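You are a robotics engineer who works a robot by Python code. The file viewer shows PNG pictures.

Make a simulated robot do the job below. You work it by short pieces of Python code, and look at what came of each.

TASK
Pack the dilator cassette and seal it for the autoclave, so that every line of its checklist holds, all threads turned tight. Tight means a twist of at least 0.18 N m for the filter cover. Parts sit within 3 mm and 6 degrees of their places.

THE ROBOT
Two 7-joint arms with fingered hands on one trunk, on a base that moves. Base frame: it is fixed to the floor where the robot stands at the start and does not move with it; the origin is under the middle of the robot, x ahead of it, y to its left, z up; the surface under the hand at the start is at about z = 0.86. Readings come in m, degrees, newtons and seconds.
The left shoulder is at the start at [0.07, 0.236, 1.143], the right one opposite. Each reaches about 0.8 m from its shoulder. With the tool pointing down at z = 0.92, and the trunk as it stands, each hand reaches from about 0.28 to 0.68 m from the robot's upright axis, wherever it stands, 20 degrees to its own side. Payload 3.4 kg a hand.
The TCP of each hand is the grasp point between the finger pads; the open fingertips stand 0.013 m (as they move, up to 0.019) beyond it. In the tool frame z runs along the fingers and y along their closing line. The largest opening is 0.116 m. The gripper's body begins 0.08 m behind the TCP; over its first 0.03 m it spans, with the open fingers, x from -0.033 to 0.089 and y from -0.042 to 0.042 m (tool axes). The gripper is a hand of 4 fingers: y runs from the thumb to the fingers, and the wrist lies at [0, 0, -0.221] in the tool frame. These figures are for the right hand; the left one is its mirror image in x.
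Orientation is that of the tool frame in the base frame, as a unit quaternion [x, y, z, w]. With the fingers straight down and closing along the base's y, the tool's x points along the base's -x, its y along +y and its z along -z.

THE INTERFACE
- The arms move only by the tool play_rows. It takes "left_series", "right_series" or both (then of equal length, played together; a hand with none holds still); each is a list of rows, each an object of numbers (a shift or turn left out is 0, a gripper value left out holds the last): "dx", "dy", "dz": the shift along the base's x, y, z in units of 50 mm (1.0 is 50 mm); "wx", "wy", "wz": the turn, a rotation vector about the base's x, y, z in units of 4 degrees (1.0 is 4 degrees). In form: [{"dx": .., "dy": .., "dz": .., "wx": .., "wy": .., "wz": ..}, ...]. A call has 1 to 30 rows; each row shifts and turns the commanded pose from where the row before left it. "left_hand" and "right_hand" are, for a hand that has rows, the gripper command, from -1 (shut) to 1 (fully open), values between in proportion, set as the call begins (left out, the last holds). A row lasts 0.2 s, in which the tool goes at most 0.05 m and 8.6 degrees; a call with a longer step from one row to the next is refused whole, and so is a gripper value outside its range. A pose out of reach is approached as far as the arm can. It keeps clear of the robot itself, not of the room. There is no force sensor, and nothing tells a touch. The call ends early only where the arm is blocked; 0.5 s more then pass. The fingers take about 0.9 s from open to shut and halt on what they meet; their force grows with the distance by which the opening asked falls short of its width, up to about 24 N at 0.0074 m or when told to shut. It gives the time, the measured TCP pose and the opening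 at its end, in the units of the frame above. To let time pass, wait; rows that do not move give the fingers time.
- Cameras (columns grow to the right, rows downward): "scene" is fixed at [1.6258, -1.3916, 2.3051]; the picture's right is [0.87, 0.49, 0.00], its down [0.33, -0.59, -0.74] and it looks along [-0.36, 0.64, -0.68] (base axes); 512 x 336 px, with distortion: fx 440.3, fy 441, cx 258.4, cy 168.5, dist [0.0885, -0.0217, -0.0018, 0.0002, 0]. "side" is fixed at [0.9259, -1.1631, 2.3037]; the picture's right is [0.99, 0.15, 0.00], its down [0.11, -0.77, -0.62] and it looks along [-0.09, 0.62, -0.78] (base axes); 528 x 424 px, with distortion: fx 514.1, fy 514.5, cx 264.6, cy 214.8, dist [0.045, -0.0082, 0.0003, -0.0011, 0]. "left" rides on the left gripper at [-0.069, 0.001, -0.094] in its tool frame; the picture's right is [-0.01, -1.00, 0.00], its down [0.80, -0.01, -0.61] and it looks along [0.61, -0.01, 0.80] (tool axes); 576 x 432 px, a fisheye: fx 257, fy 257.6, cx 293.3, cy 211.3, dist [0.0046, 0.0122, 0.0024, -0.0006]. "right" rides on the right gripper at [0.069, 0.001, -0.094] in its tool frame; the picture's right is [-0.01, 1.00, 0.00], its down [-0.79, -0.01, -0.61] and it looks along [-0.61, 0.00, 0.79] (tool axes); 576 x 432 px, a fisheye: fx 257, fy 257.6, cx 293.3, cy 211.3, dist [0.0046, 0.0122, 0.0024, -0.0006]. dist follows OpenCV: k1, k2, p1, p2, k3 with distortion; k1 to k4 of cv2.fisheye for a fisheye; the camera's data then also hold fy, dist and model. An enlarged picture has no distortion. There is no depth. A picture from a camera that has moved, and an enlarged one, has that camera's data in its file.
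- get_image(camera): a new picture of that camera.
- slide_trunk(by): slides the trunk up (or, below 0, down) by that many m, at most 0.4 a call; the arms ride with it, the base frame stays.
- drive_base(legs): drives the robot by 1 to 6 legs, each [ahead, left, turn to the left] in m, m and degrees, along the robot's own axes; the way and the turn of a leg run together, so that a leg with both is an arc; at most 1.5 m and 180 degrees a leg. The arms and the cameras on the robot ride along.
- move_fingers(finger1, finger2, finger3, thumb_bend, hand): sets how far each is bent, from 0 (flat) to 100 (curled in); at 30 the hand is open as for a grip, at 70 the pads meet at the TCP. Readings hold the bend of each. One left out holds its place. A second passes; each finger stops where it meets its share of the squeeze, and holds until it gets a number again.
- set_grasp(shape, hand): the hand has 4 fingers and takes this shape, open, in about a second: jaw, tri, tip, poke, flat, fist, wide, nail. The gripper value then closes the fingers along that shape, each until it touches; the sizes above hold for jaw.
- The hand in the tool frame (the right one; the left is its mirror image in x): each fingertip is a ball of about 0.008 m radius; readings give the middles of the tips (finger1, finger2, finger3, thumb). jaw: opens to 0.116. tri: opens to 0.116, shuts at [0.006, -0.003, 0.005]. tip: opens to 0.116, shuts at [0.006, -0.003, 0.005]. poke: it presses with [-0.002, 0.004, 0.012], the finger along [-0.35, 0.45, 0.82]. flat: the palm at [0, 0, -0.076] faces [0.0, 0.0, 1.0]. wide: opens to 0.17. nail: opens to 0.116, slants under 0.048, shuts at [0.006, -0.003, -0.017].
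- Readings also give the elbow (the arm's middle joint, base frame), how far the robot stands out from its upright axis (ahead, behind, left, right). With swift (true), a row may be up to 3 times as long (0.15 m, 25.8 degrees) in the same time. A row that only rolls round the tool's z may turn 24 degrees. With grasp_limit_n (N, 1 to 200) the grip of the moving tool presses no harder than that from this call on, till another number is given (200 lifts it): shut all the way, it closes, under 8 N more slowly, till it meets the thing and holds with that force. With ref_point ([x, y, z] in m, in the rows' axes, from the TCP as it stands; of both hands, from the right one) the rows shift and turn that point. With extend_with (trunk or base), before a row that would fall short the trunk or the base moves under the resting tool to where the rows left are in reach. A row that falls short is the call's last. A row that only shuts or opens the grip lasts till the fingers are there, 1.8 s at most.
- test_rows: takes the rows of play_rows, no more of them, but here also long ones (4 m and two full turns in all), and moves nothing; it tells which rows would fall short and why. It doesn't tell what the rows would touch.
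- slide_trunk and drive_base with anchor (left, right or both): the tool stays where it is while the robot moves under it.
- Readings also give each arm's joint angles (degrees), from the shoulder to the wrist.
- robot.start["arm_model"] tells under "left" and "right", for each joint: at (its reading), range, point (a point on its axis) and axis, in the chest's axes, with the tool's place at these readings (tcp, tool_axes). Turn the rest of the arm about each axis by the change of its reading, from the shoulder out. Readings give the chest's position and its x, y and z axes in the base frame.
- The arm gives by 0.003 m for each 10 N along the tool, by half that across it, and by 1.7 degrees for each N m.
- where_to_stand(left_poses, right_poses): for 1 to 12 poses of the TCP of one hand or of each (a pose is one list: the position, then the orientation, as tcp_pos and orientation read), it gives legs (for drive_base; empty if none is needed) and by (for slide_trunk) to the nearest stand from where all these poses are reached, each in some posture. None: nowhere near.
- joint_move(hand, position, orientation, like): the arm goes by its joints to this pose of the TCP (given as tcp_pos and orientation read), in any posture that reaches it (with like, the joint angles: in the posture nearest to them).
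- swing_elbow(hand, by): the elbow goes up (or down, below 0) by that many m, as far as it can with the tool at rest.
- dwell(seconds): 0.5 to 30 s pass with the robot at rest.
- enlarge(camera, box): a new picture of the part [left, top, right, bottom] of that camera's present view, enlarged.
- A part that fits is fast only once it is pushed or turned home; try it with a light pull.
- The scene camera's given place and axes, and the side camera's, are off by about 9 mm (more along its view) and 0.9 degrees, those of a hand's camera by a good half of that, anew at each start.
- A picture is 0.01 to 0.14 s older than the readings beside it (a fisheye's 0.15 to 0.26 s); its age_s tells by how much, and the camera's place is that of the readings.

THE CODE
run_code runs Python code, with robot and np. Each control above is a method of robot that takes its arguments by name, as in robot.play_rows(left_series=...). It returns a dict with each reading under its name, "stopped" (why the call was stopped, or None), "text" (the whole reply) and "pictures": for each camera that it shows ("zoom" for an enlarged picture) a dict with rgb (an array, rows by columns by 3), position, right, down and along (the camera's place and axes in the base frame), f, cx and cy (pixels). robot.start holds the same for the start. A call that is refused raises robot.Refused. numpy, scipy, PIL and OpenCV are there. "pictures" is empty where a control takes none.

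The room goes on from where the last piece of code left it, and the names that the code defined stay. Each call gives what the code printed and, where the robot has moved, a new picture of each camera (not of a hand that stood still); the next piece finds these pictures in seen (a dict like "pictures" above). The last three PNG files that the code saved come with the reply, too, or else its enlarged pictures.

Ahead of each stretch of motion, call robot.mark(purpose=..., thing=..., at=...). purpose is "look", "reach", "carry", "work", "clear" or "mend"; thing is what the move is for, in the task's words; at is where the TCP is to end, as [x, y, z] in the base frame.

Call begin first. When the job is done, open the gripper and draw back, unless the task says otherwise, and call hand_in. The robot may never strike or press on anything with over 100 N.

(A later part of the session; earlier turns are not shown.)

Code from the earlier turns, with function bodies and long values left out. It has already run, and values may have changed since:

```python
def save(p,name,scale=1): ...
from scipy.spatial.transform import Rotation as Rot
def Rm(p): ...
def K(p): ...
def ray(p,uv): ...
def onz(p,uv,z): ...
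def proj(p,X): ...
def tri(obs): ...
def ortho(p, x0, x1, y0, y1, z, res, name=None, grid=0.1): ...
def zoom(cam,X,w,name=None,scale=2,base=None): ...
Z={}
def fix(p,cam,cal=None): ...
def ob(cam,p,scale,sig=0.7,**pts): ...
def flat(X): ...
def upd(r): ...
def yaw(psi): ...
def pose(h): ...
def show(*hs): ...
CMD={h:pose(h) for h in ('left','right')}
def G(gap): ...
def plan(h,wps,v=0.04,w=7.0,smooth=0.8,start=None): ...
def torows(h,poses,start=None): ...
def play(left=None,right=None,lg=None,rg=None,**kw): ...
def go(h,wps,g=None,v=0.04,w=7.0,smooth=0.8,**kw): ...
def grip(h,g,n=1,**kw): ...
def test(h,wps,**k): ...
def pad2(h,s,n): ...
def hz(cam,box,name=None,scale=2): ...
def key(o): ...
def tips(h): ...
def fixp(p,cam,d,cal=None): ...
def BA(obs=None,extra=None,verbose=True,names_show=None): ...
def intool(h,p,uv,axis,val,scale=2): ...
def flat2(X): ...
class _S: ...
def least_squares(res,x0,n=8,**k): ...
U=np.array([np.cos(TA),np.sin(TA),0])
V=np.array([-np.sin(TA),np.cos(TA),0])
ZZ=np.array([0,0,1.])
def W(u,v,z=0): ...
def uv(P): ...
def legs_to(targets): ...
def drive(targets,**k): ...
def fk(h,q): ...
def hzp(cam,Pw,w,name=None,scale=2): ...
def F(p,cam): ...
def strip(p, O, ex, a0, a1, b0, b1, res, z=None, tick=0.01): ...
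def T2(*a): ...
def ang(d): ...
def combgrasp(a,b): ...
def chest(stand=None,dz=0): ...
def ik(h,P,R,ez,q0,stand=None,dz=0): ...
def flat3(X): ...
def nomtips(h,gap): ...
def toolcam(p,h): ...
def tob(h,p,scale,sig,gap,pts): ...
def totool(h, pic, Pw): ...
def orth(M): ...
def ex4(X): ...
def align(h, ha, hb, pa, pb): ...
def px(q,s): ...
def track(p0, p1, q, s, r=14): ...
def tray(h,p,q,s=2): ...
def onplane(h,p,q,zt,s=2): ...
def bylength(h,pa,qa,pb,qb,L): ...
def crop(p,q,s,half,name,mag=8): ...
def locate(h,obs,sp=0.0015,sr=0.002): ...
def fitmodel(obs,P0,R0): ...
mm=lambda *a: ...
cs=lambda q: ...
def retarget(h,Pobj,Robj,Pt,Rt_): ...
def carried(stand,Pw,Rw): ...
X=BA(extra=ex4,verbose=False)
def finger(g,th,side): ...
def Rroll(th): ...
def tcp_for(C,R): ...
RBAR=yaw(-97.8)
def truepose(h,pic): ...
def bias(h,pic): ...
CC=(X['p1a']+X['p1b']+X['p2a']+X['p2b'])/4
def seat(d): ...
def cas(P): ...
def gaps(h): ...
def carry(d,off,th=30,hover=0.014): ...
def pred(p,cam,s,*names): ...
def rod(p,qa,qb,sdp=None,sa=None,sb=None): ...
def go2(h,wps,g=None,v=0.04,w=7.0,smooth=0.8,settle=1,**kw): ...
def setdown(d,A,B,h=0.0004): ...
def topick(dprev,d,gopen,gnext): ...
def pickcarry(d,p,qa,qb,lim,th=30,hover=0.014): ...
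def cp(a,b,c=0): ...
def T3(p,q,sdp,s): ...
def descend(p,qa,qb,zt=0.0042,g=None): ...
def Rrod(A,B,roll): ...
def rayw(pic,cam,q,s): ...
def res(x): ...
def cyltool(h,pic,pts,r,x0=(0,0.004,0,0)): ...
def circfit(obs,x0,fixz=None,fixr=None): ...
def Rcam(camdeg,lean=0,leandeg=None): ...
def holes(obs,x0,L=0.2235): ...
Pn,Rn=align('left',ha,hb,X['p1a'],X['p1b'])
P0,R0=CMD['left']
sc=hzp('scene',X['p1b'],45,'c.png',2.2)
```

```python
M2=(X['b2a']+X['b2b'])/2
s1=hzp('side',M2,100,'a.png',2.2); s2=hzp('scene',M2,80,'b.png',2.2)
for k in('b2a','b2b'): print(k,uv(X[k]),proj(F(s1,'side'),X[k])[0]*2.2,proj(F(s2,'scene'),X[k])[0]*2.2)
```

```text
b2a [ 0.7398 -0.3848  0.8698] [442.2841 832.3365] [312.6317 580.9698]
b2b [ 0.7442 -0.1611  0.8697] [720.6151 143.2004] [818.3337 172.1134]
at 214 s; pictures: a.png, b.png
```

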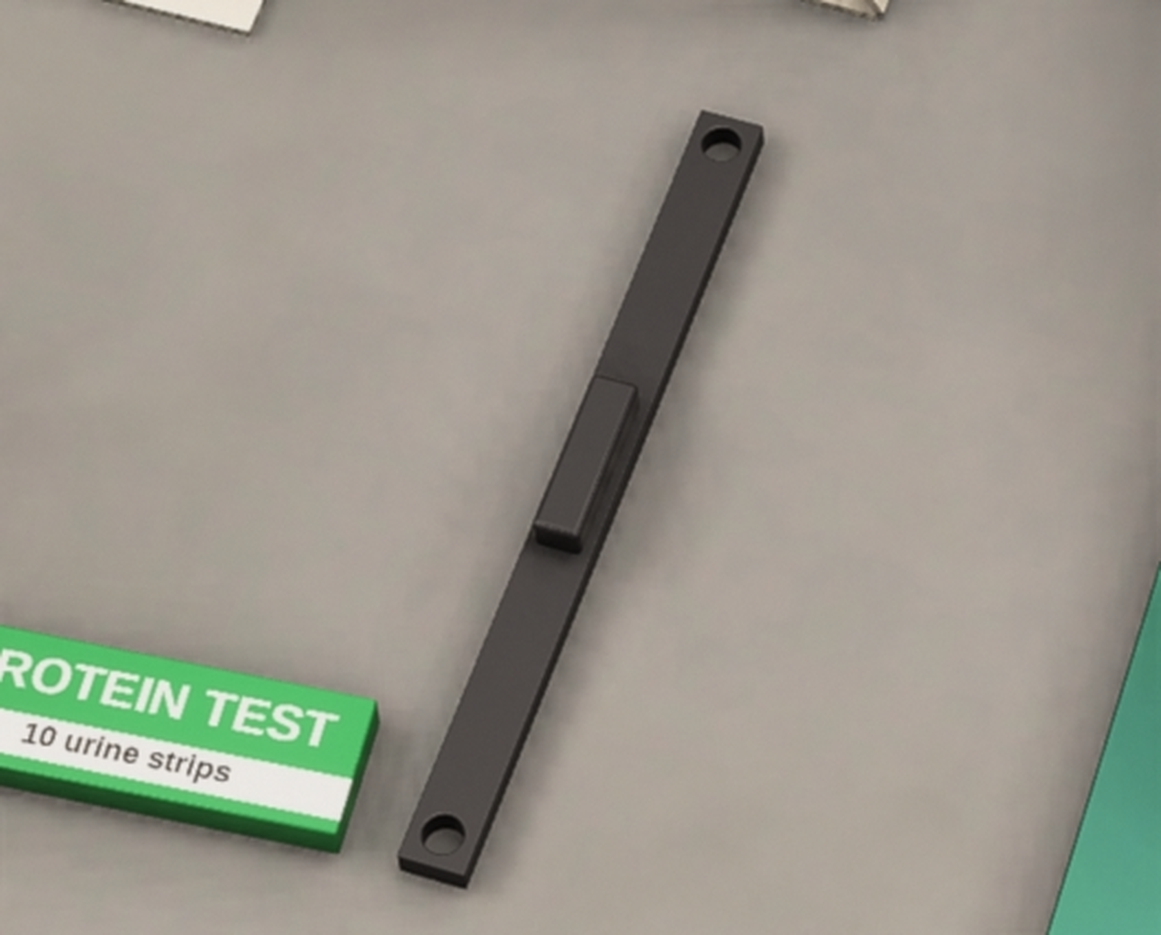

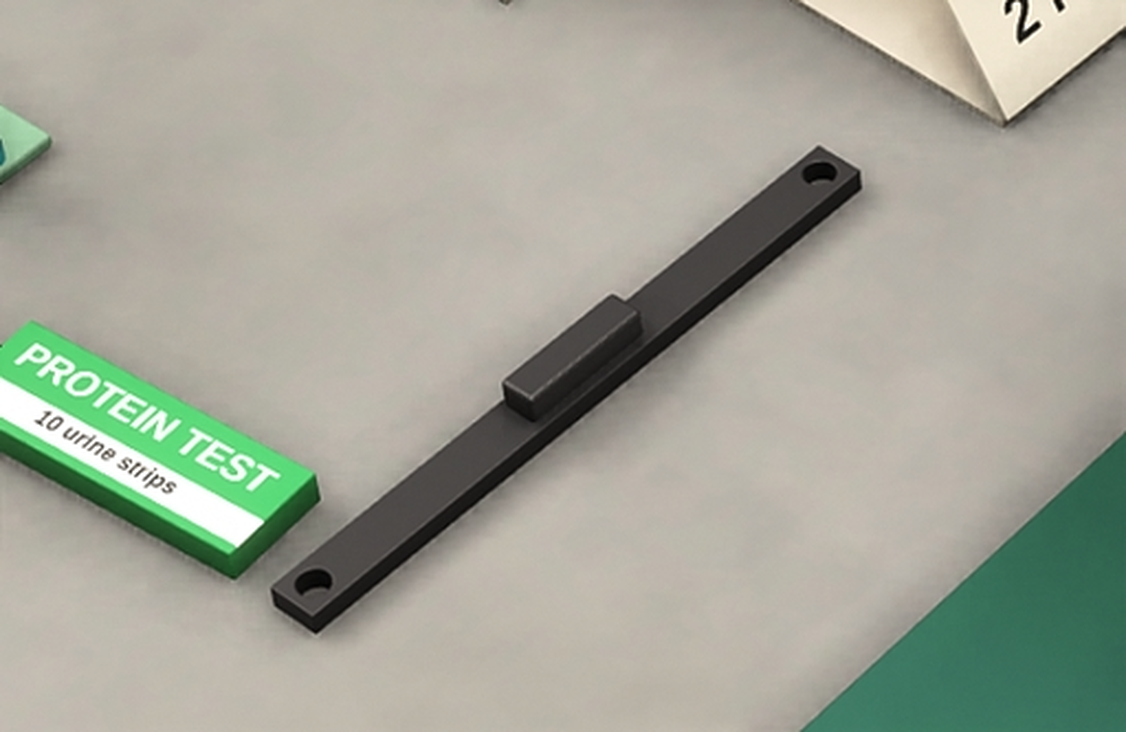

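```python
P,R=CMD['left']; robot.mark(purpose='clear',thing='black bar',at=[float(v_) for v_ in P+ZZ*0.05])
grip('left',G(0.024)); gaps('left')
Rg=Rot.from_euler('z',ang(X['b2b']-X['b2a'])-ang(RBAR.apply([1,0,0])),degrees=True)*RBAR
T=M2.copy(); T[2]=0.8828
robot.mark(purpose='reach',thing='second black bar',at=[float(v_) for v_ in T])
wps=[(P+ZZ*0.03,None,0.025),(W(0.885,0.03,0.97),None),(W(0.82,-0.17,0.965),Rg),(T+ZZ*0.055+U*0.008+V*0.012,None),(T+ZZ*0.018,None,0.02)]
r=test('left',wps)
go2('left',wps); gaps('left')
pw=hz('left',[0,100,130,300],'a.png'); pb=hz('left',[253,230,333,310],'b.png'); sdp=hzp('side',CC,100,'c.png',2.2)
```

```text
left at [ 0.8958 -0.0293  0.9162] err mm [-0.8 -0.4 -0.3] deg [-0.25 -0.06  0.03] gap 0.0258
gaps 24.0 23.1 mid -0.1 0.5 z [3.2 4.1 4.9 3.2] [62.0, 62.0, 62.0, 61.0]
every row is in reach
left fingertips at the last pose, as now bent (base frame): [[0.714, -0.393, 0.896], [0.72, -0.356, 0.896], [0.681, -0.35, 0.895], [0.674, -0.387, 0.896]]
  left at [ 0.6971 -0.3738  0.8993] err mm [-1.  -2.7 -1.5] deg [-0.06  0.25  0.27] gap 0.0261
gaps 24.0 24.3 mid -0.1 -0.1 z [3.2 4.1 4.7 3.2] [62.0, 62.0, 62.0, 61.0]
at 219 s; pictures: scene, left, side, a.png, b.png, c.png
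```

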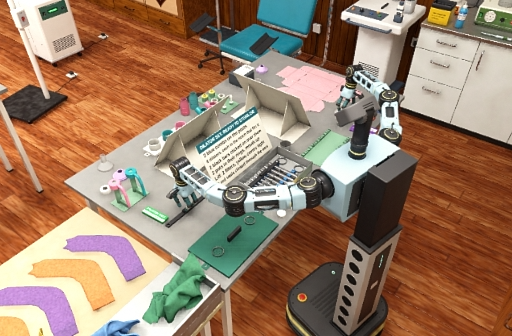

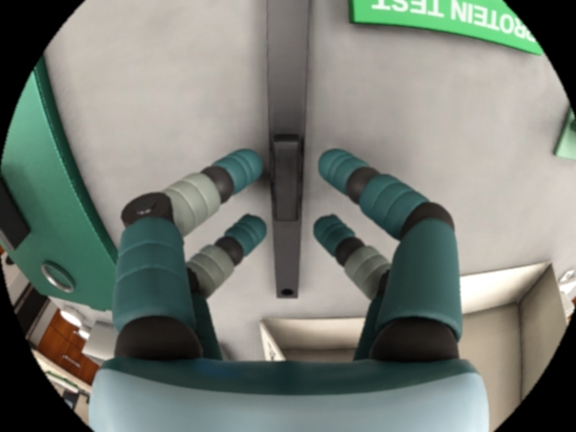

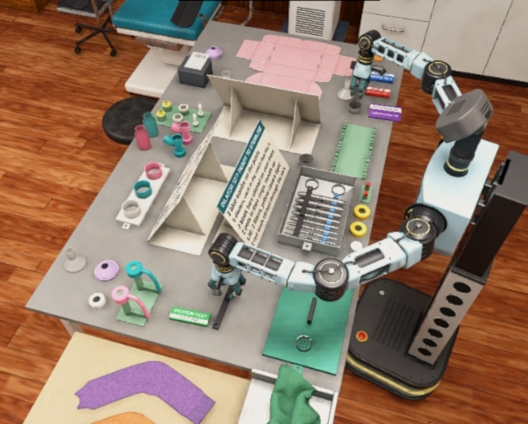

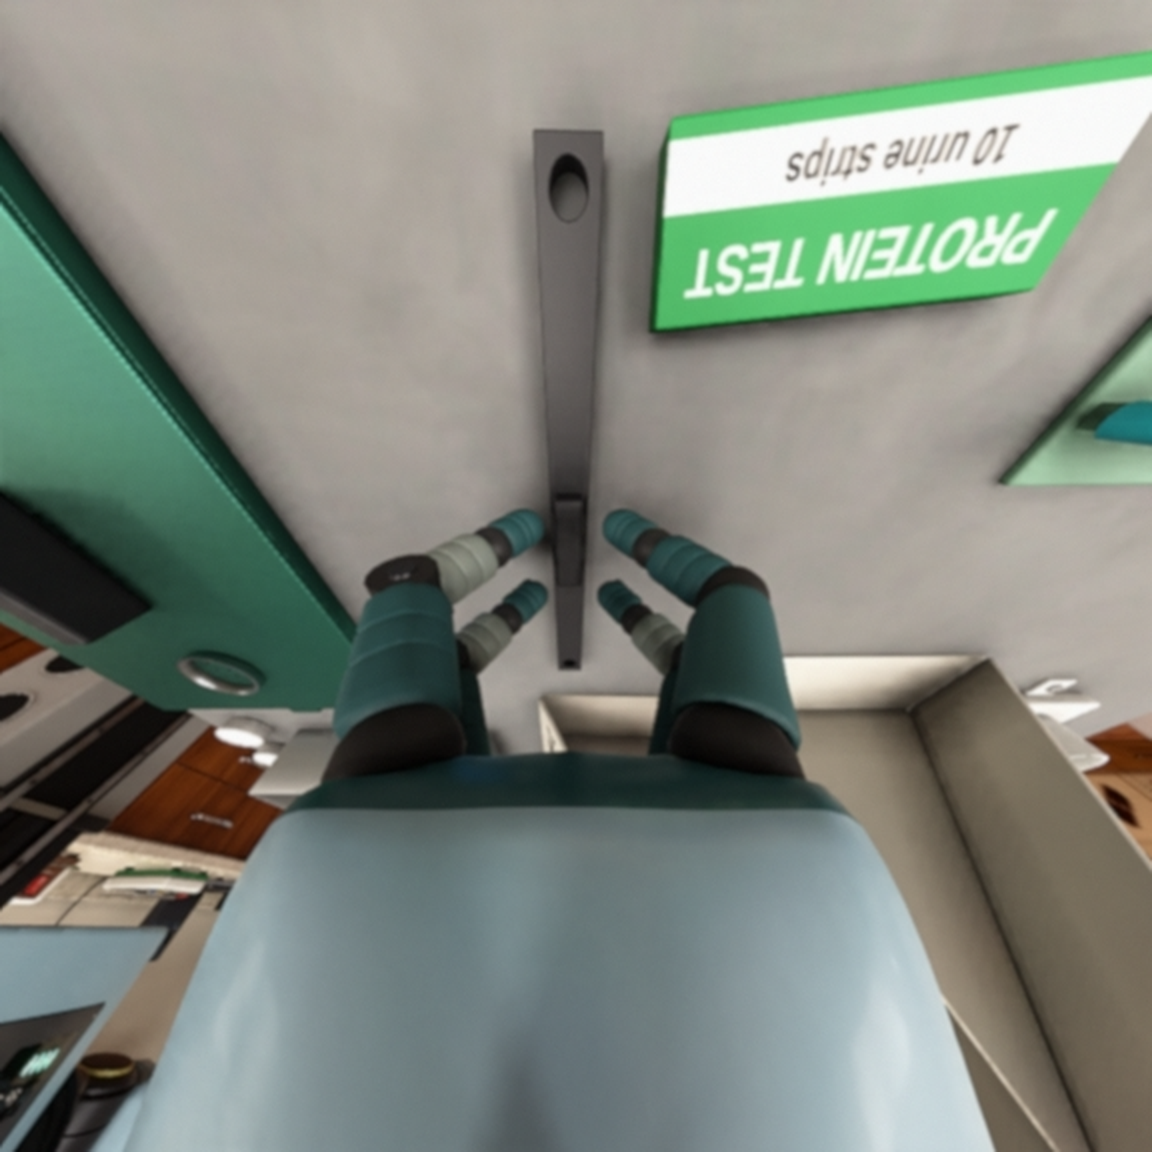

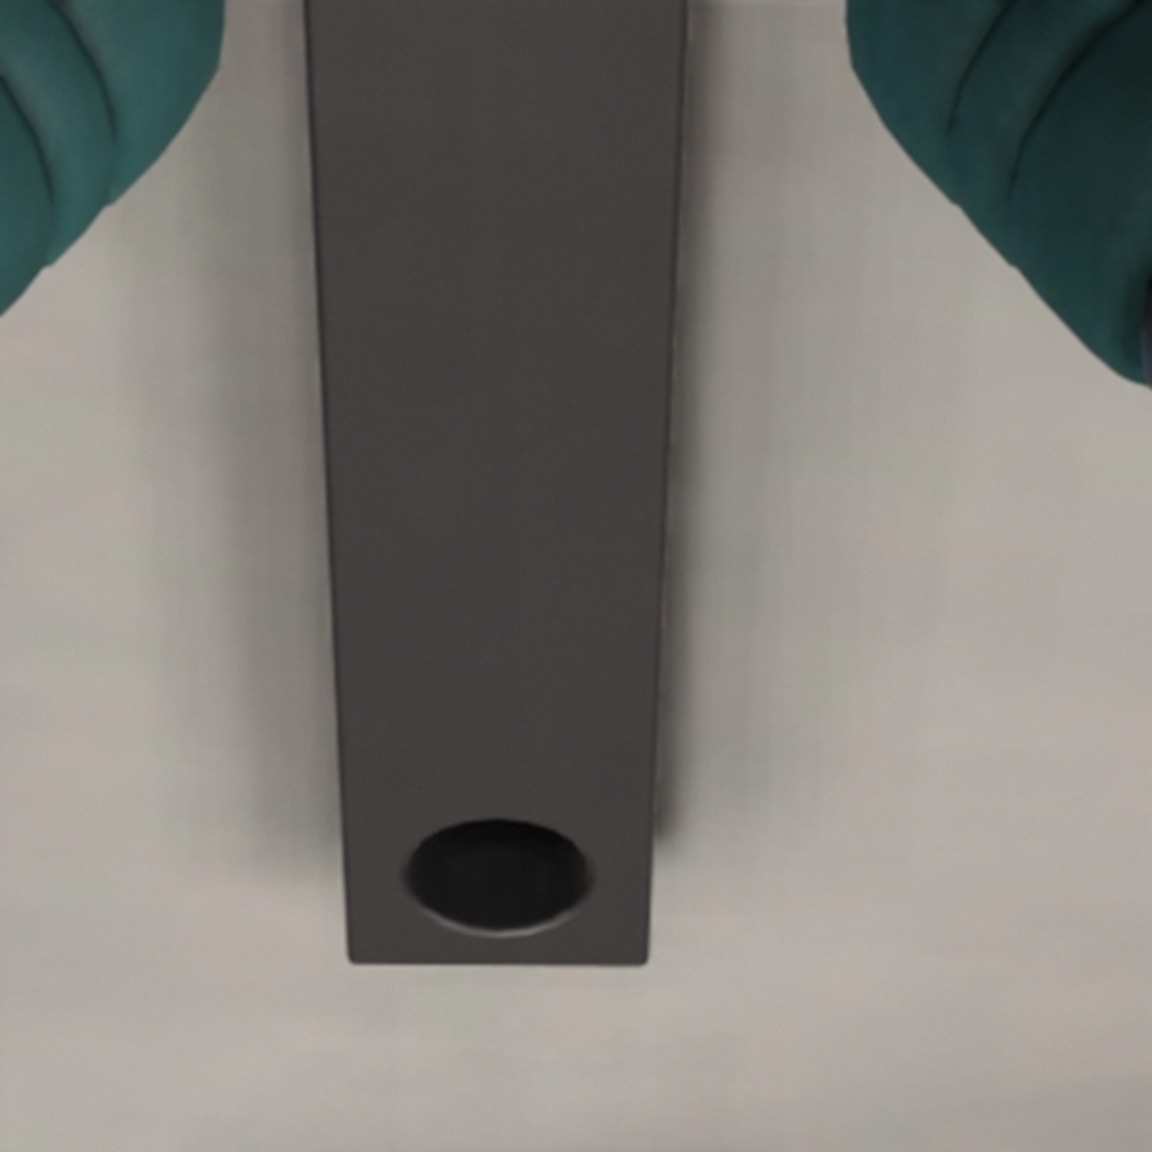

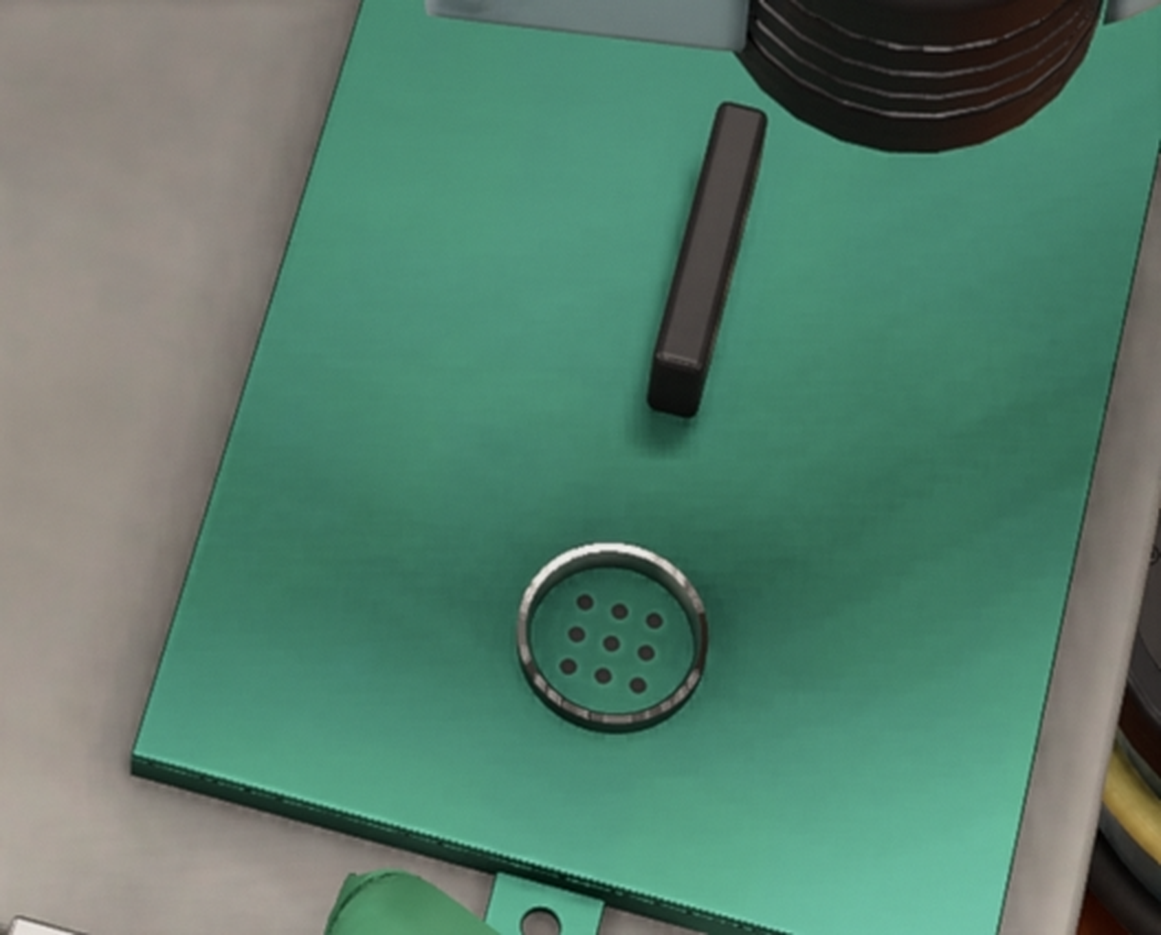

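```python
Z['lid_sd1']=sdp
a,b=bylength('left',pw,(568,189),pb,(498,877),0.2235); m=(a+b)/2; print(a,b)
P,R=CMD['left']; da=np.degrees(np.arctan2((b-a)[1],(b-a)[0])); T=P+R.apply([m[0],m[1],m[2]-0.0118]); print(da,uv(T))
go2('left',[(T,None,0.009)],smooth=0.5)
grip('left',-1,grasp_limit_n=200); gaps('left')
pw=hz('left',[0,100,130,300],'a.png'); pb=hz('left',[253,240,333,320],'b.png')
```

```text
[-0.1115  0.0019  0.0289] [0.112  0.0025 0.0289]
0.16487138692941938 [ 0.7442 -0.2728  0.8837]
  left at [ 0.7002 -0.3706  0.8827] err mm [-0.1  0.7 -1. ] deg [-0.06  0.25  0.27] gap 0.0261
  left at [ 0.7002 -0.3705  0.8827] err mm [-0.1  0.8 -1. ] deg [-0.06  0.25  0.27] gap 0.0134
gaps 6.7 7.7 mid 0.5 0.1 z [4.  4.  3.9 2.6] [68.0, 68.0, 68.0, 65.0]
at 222 s; pictures: scene, left, side, a.png, b.png
```

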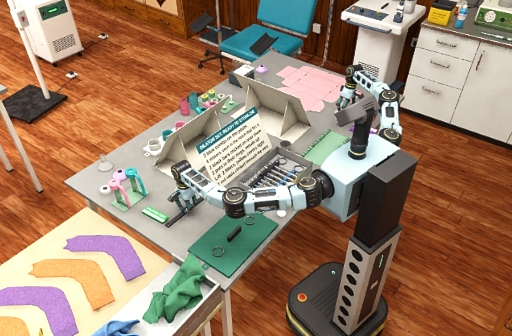

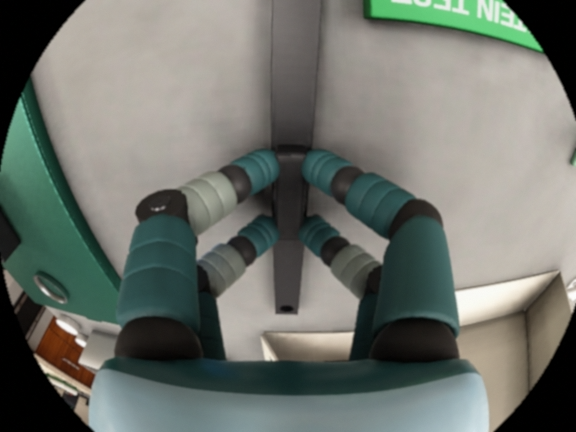

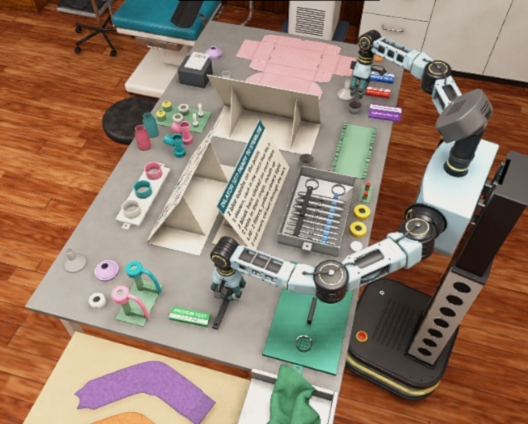

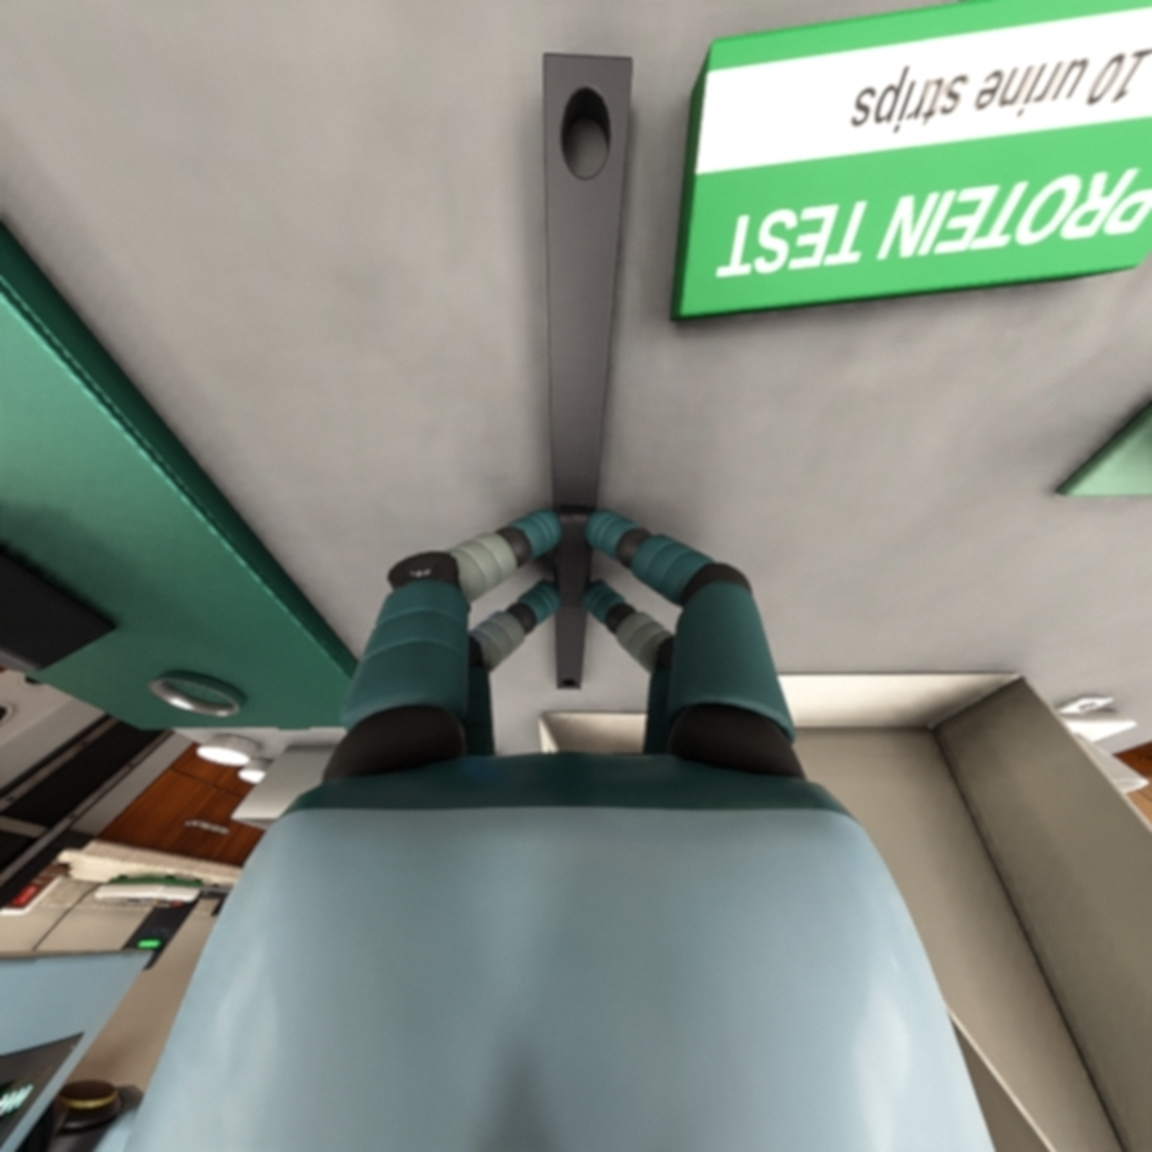

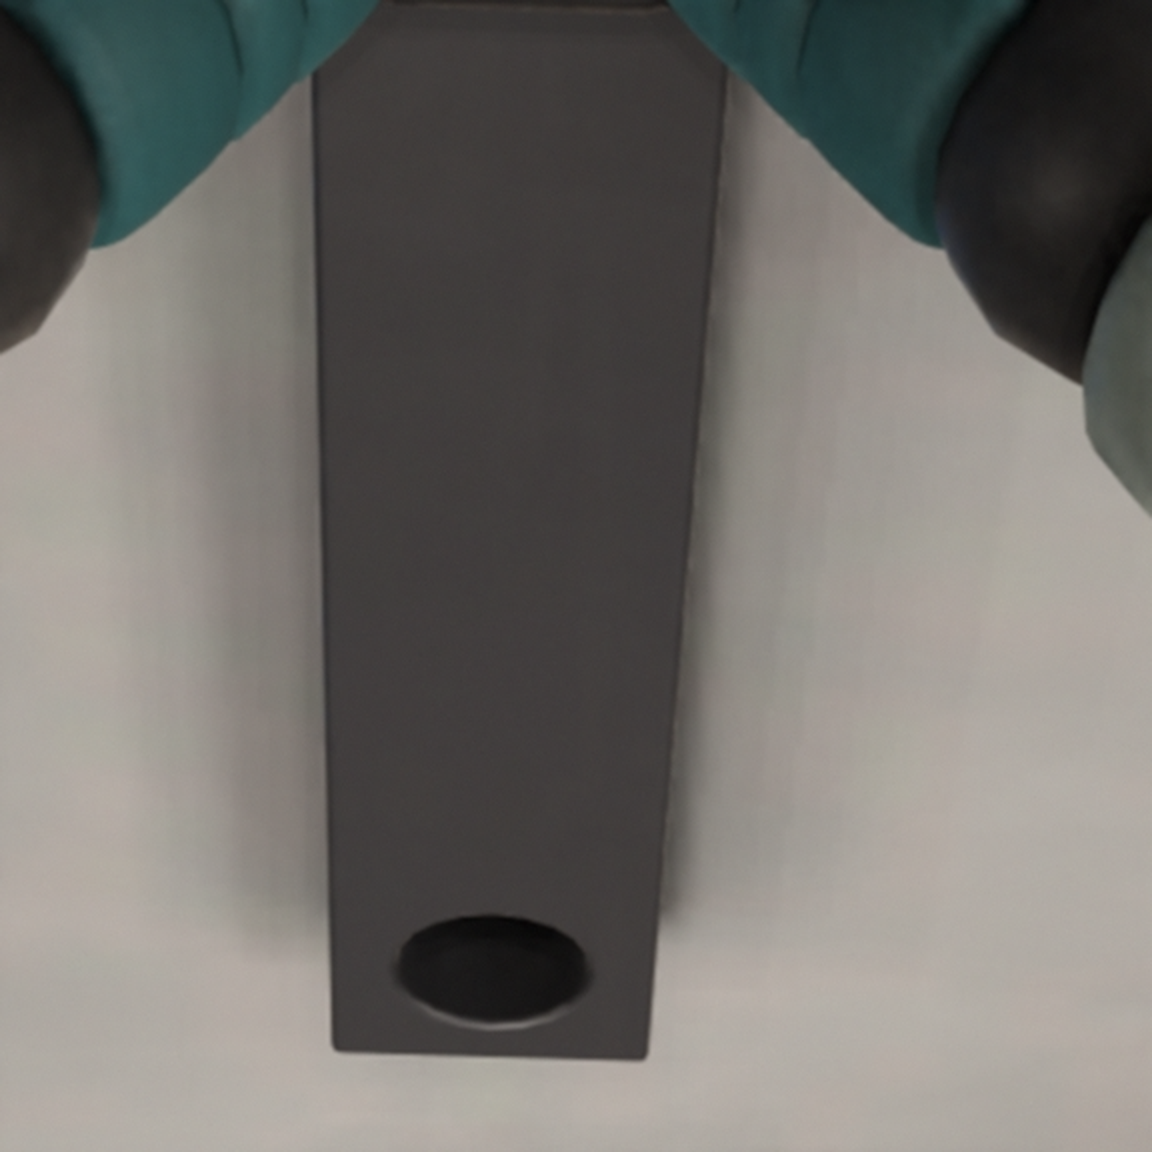

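```python
a,b=bylength('left',pw,(586,135),pb,(492,972),0.2235); m=(a+b)/2; print(a,b)
P,R=CMD['left']
Rp=Rot.from_euler('z',ang(X['p2b']-X['p2a'])-ang(R.apply(b-a)),degrees=True)*R
Hc=(X['p2a']+X['p2b'])/2; Hc[2]=0.9175
T=Hc-Rp.apply(m)-V*0.0008-U*0.0005+ZZ*0.001
robot.mark(purpose='carry',thing='second black bar',at=[float(v_) for v_ in T])
wps=[(P+ZZ*0.025,None,0.025),(W(0.80,-0.26,0.955),None),(W(0.90,-0.12,0.975),Rp),(T+ZZ*0.04-V*0.01-U*0.006,None),(T+V*0.0035+ZZ*0.016,None,0.025),(T+V*0.002,None,0.015)]
r=test('left',wps)
go2('left',wps); gaps('left')
pw=hz('left',[0,100,130,300],'a.png'); pb=hz('left',[253,240,333,320],'b.png'); sc=hzp('scene',X['p2b'],60,'c.png',2.2)
```

```text
[-0.1132 -0.0026  0.0114] [0.1103 0.0026 0.0114]
every row is in reach
left fingertips at the last pose, as now bent (base frame): [[1.0, -0.059, 0.926], [1.005, -0.021, 0.925], [0.982, -0.018, 0.925], [0.977, -0.056, 0.927]]
  left at [ 0.9922 -0.0388  0.9298] err mm [-0.  -0.7 -0.1] deg [-0.25 -0.07 -0.03] gap 0.0134
gaps 8.2 7.7 mid -0.2 0.1 z [4.  4.  3.9 2.7] [68.0, 68.0, 68.0, 65.0]
at 225 s; pictures: scene, left, side, a.png, b.png, c.png
```

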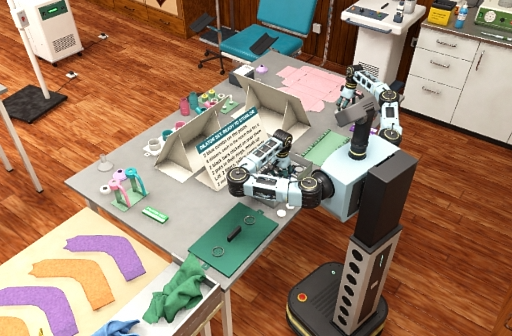

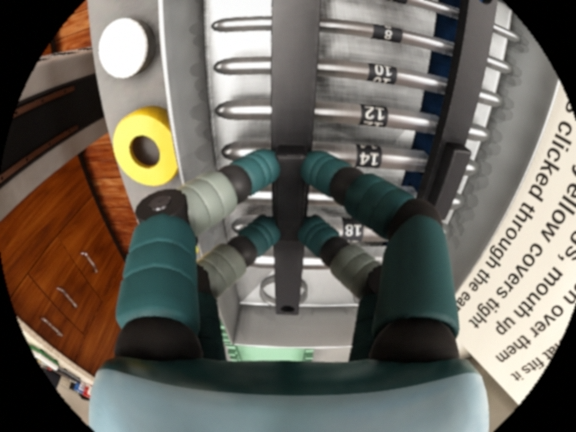

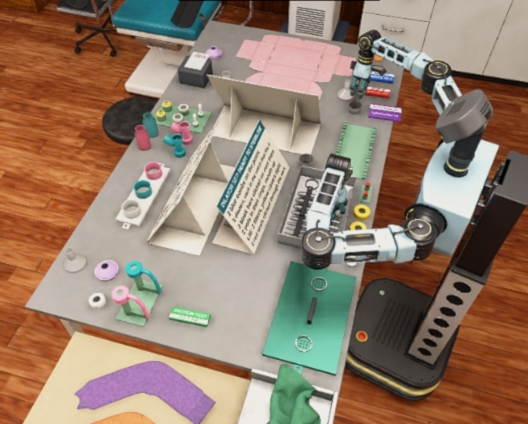

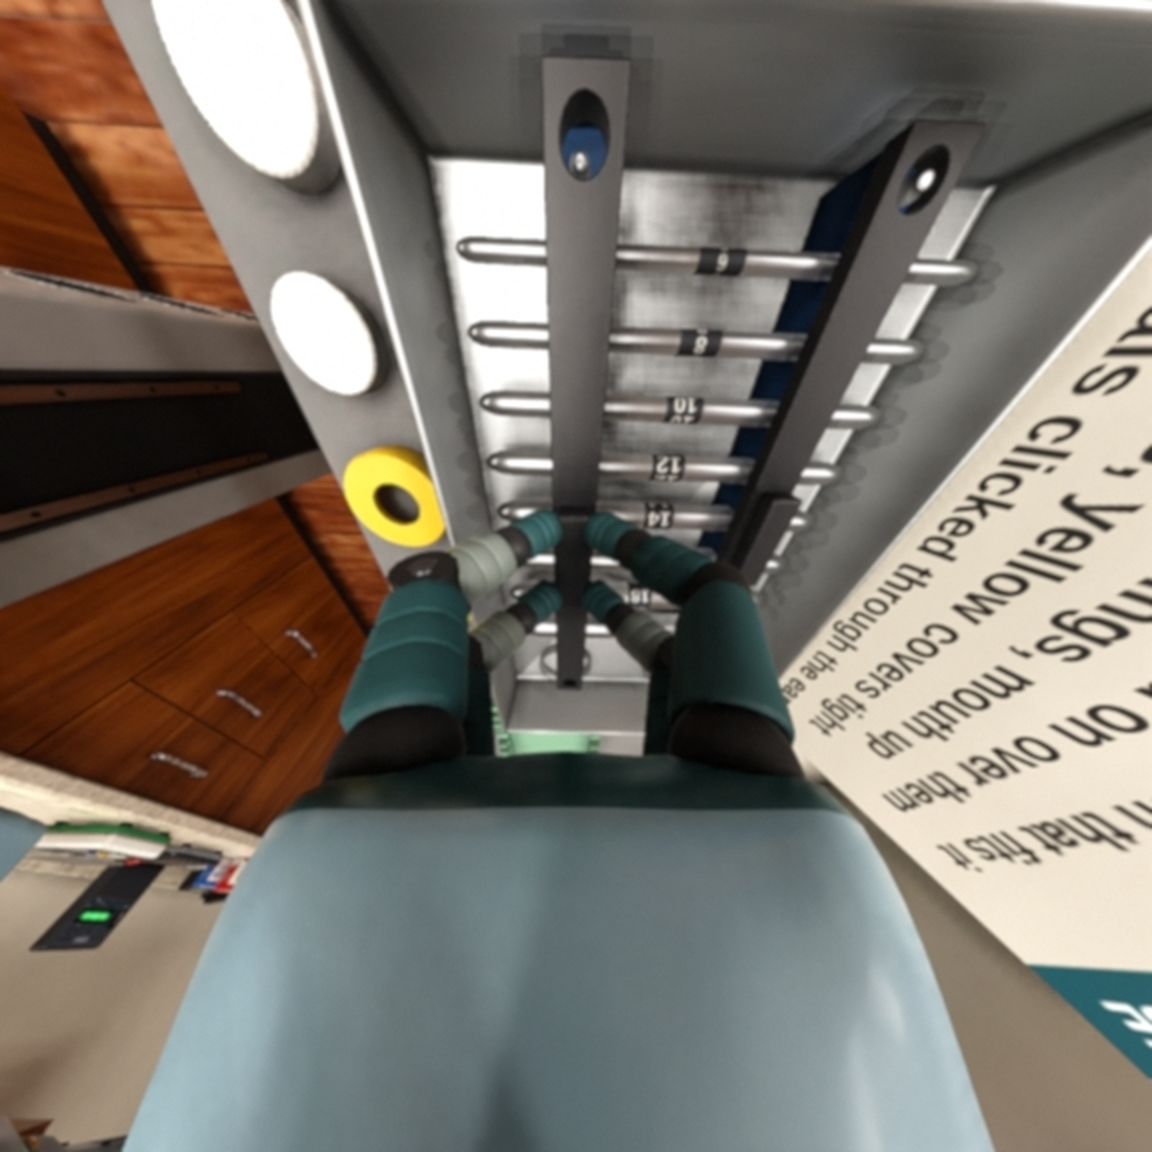

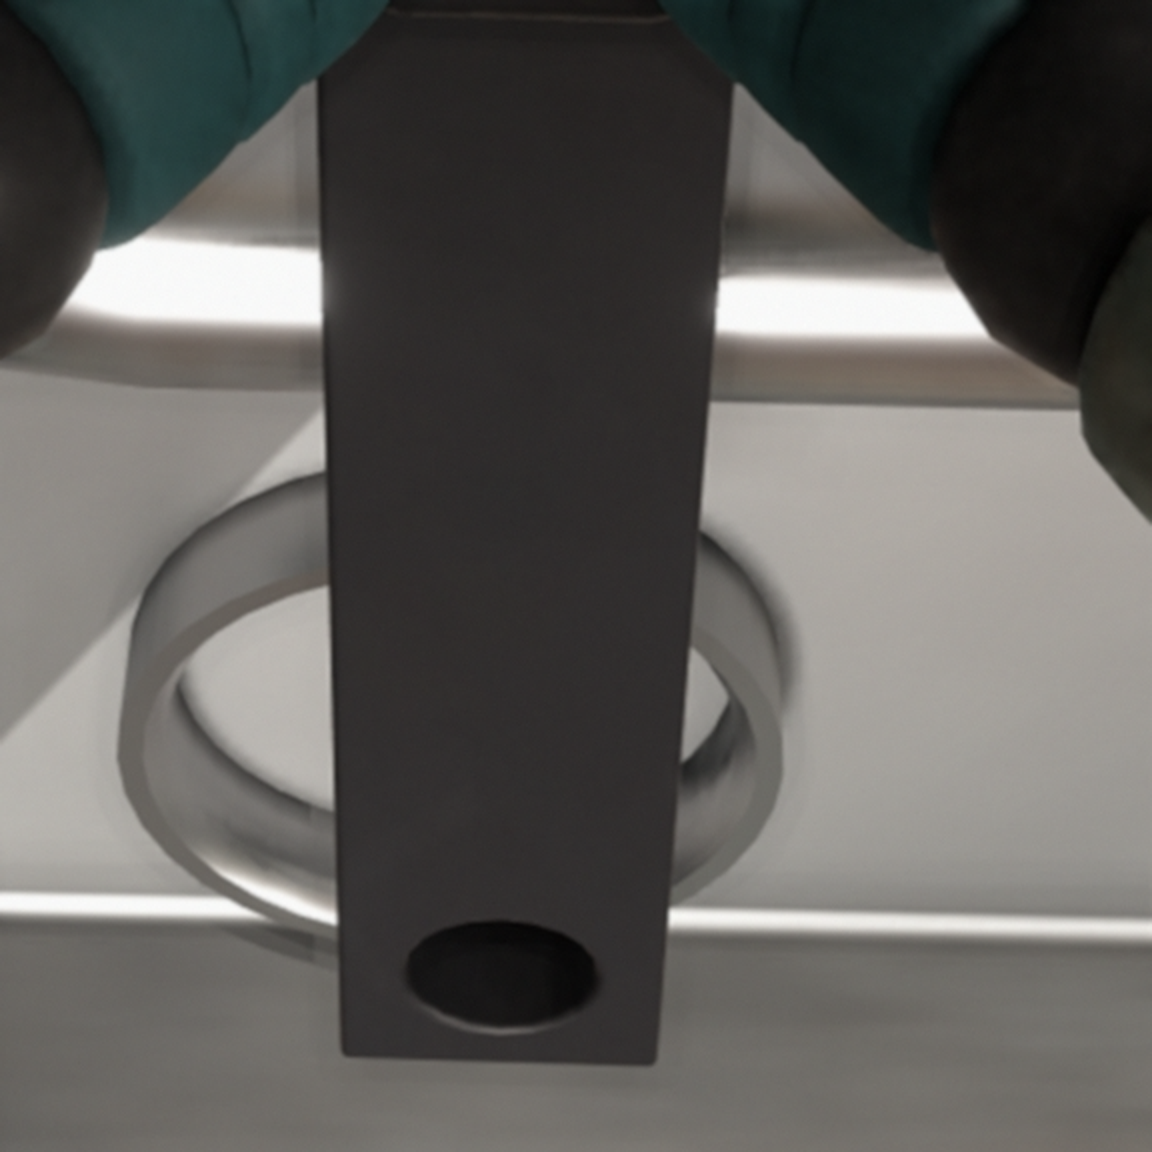

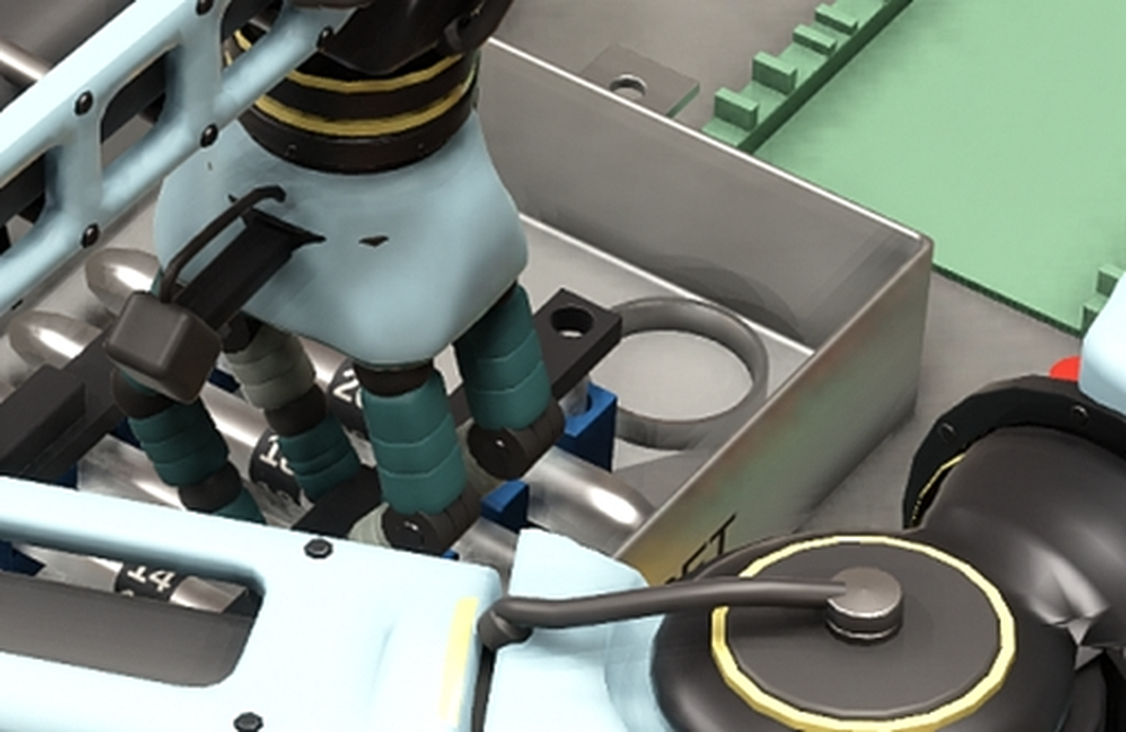

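```python
locate('left',[(pw,(580,161),2,X['p2a']),(pw,(926,177),2,X['p1a']),(pb,(451,757),2,X['ring2'])]); bias('left',pw)
ha,hb=holes([(0,pw,'left',(584,137),2,0.7),(1,pb,'left',(502,977),2,1.5),(1,sc,'scene',(571,322),2.2,2)],np.r_[X['p2a'],X['p2b']]+0.0)
print(uv(X['p2a']),uv(X['p2b']))
Pn,Rn=align('left',ha,hb,X['p2a'],X['p2b'])
Z['w2_l']=hz('left',[85,5,165,85],'a.png'); Z['y1_l']=hz('left',[95,95,195,195],'b.png'); Z['wy_l']=pw
```

```text
located [-0.05  0.03 -0.07] [-0.5  2.   1. ] res px [-0.7 -0.3  0.7  1.1  0.  -0.1]
true-cmd (u,v,z) mm [-0.9  1.5  1. ] rot [-0.1   0.   -0.15]
holes [ 0.9878 -0.0148  0.9193] [0.9868 0.2087 0.9195] [ 0.  -0.  -0.  -0.2  0.3 -1.5 -0.1 -0.1]
[ 0.9891 -0.0177  0.9027] [0.9885 0.2061 0.9027]
shift [ 1.46 -2.72  0.  ] turn -0.11
at 225 s; pictures: a.png, b.png
```

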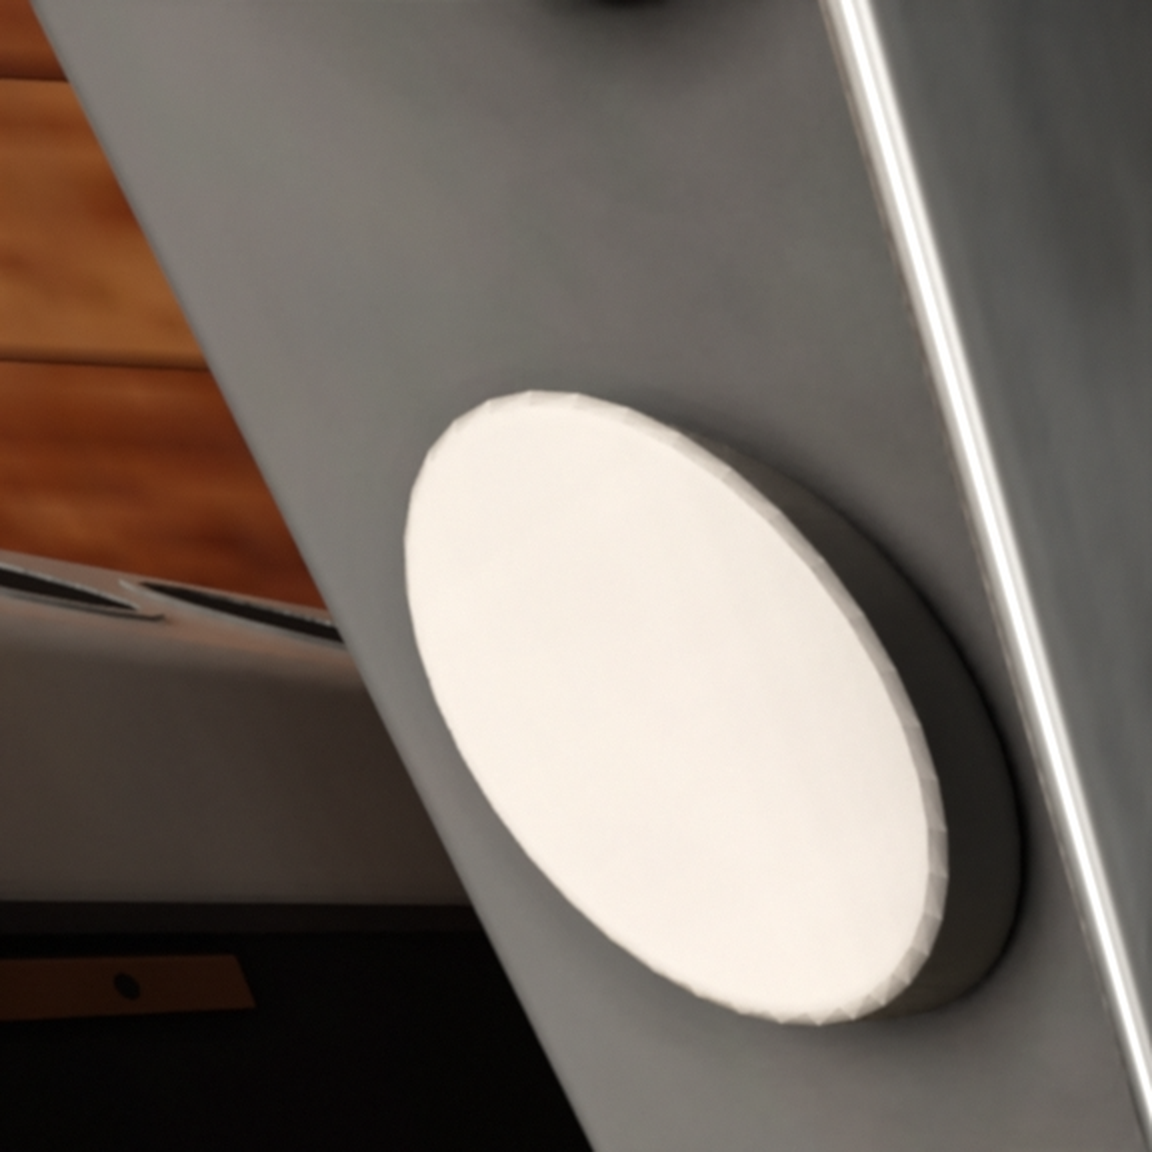

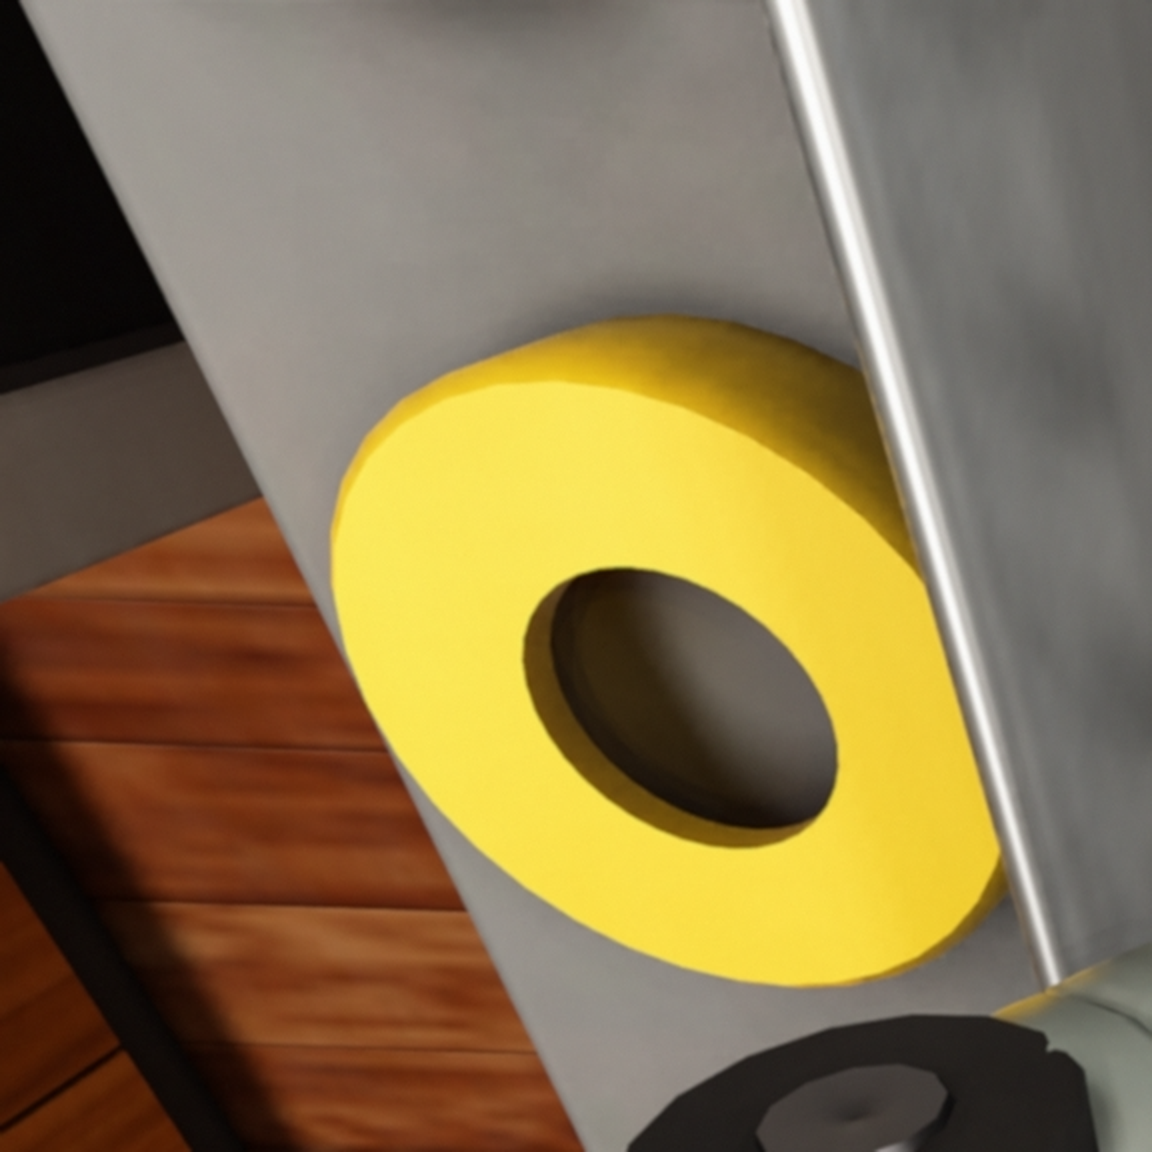

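```python
robot.mark(purpose='carry',thing='second black bar',at=[float(v_) for v_ in Pn-ZZ*0.016])
go2('left',[(Pn-ZZ*0.004,Rn,0.005),(Pn-ZZ*0.016,None,0.006)],smooth=0.5,settle=0); gaps('left')
pw=hz('left',[0,100,130,300],'a.png'); pb=hz('left',[253,250,333,330],'b.png'); sc=hzp('scene',X['p2b'],45,'c.png',2.2)
```

```text
left at [ 0.992  -0.0407  0.9155] err mm [-1.3  0.3  1.6] deg [-0.09 -0.24  0.08] gap 0.0132
gaps 8.2 7.7 mid -0.2 0.1 z [4.  4.  3.9 2.7] [68.0, 68.0, 68.0, 65.0]
at 227 s; pictures: scene, left, side, a.png, b.png, c.png
```

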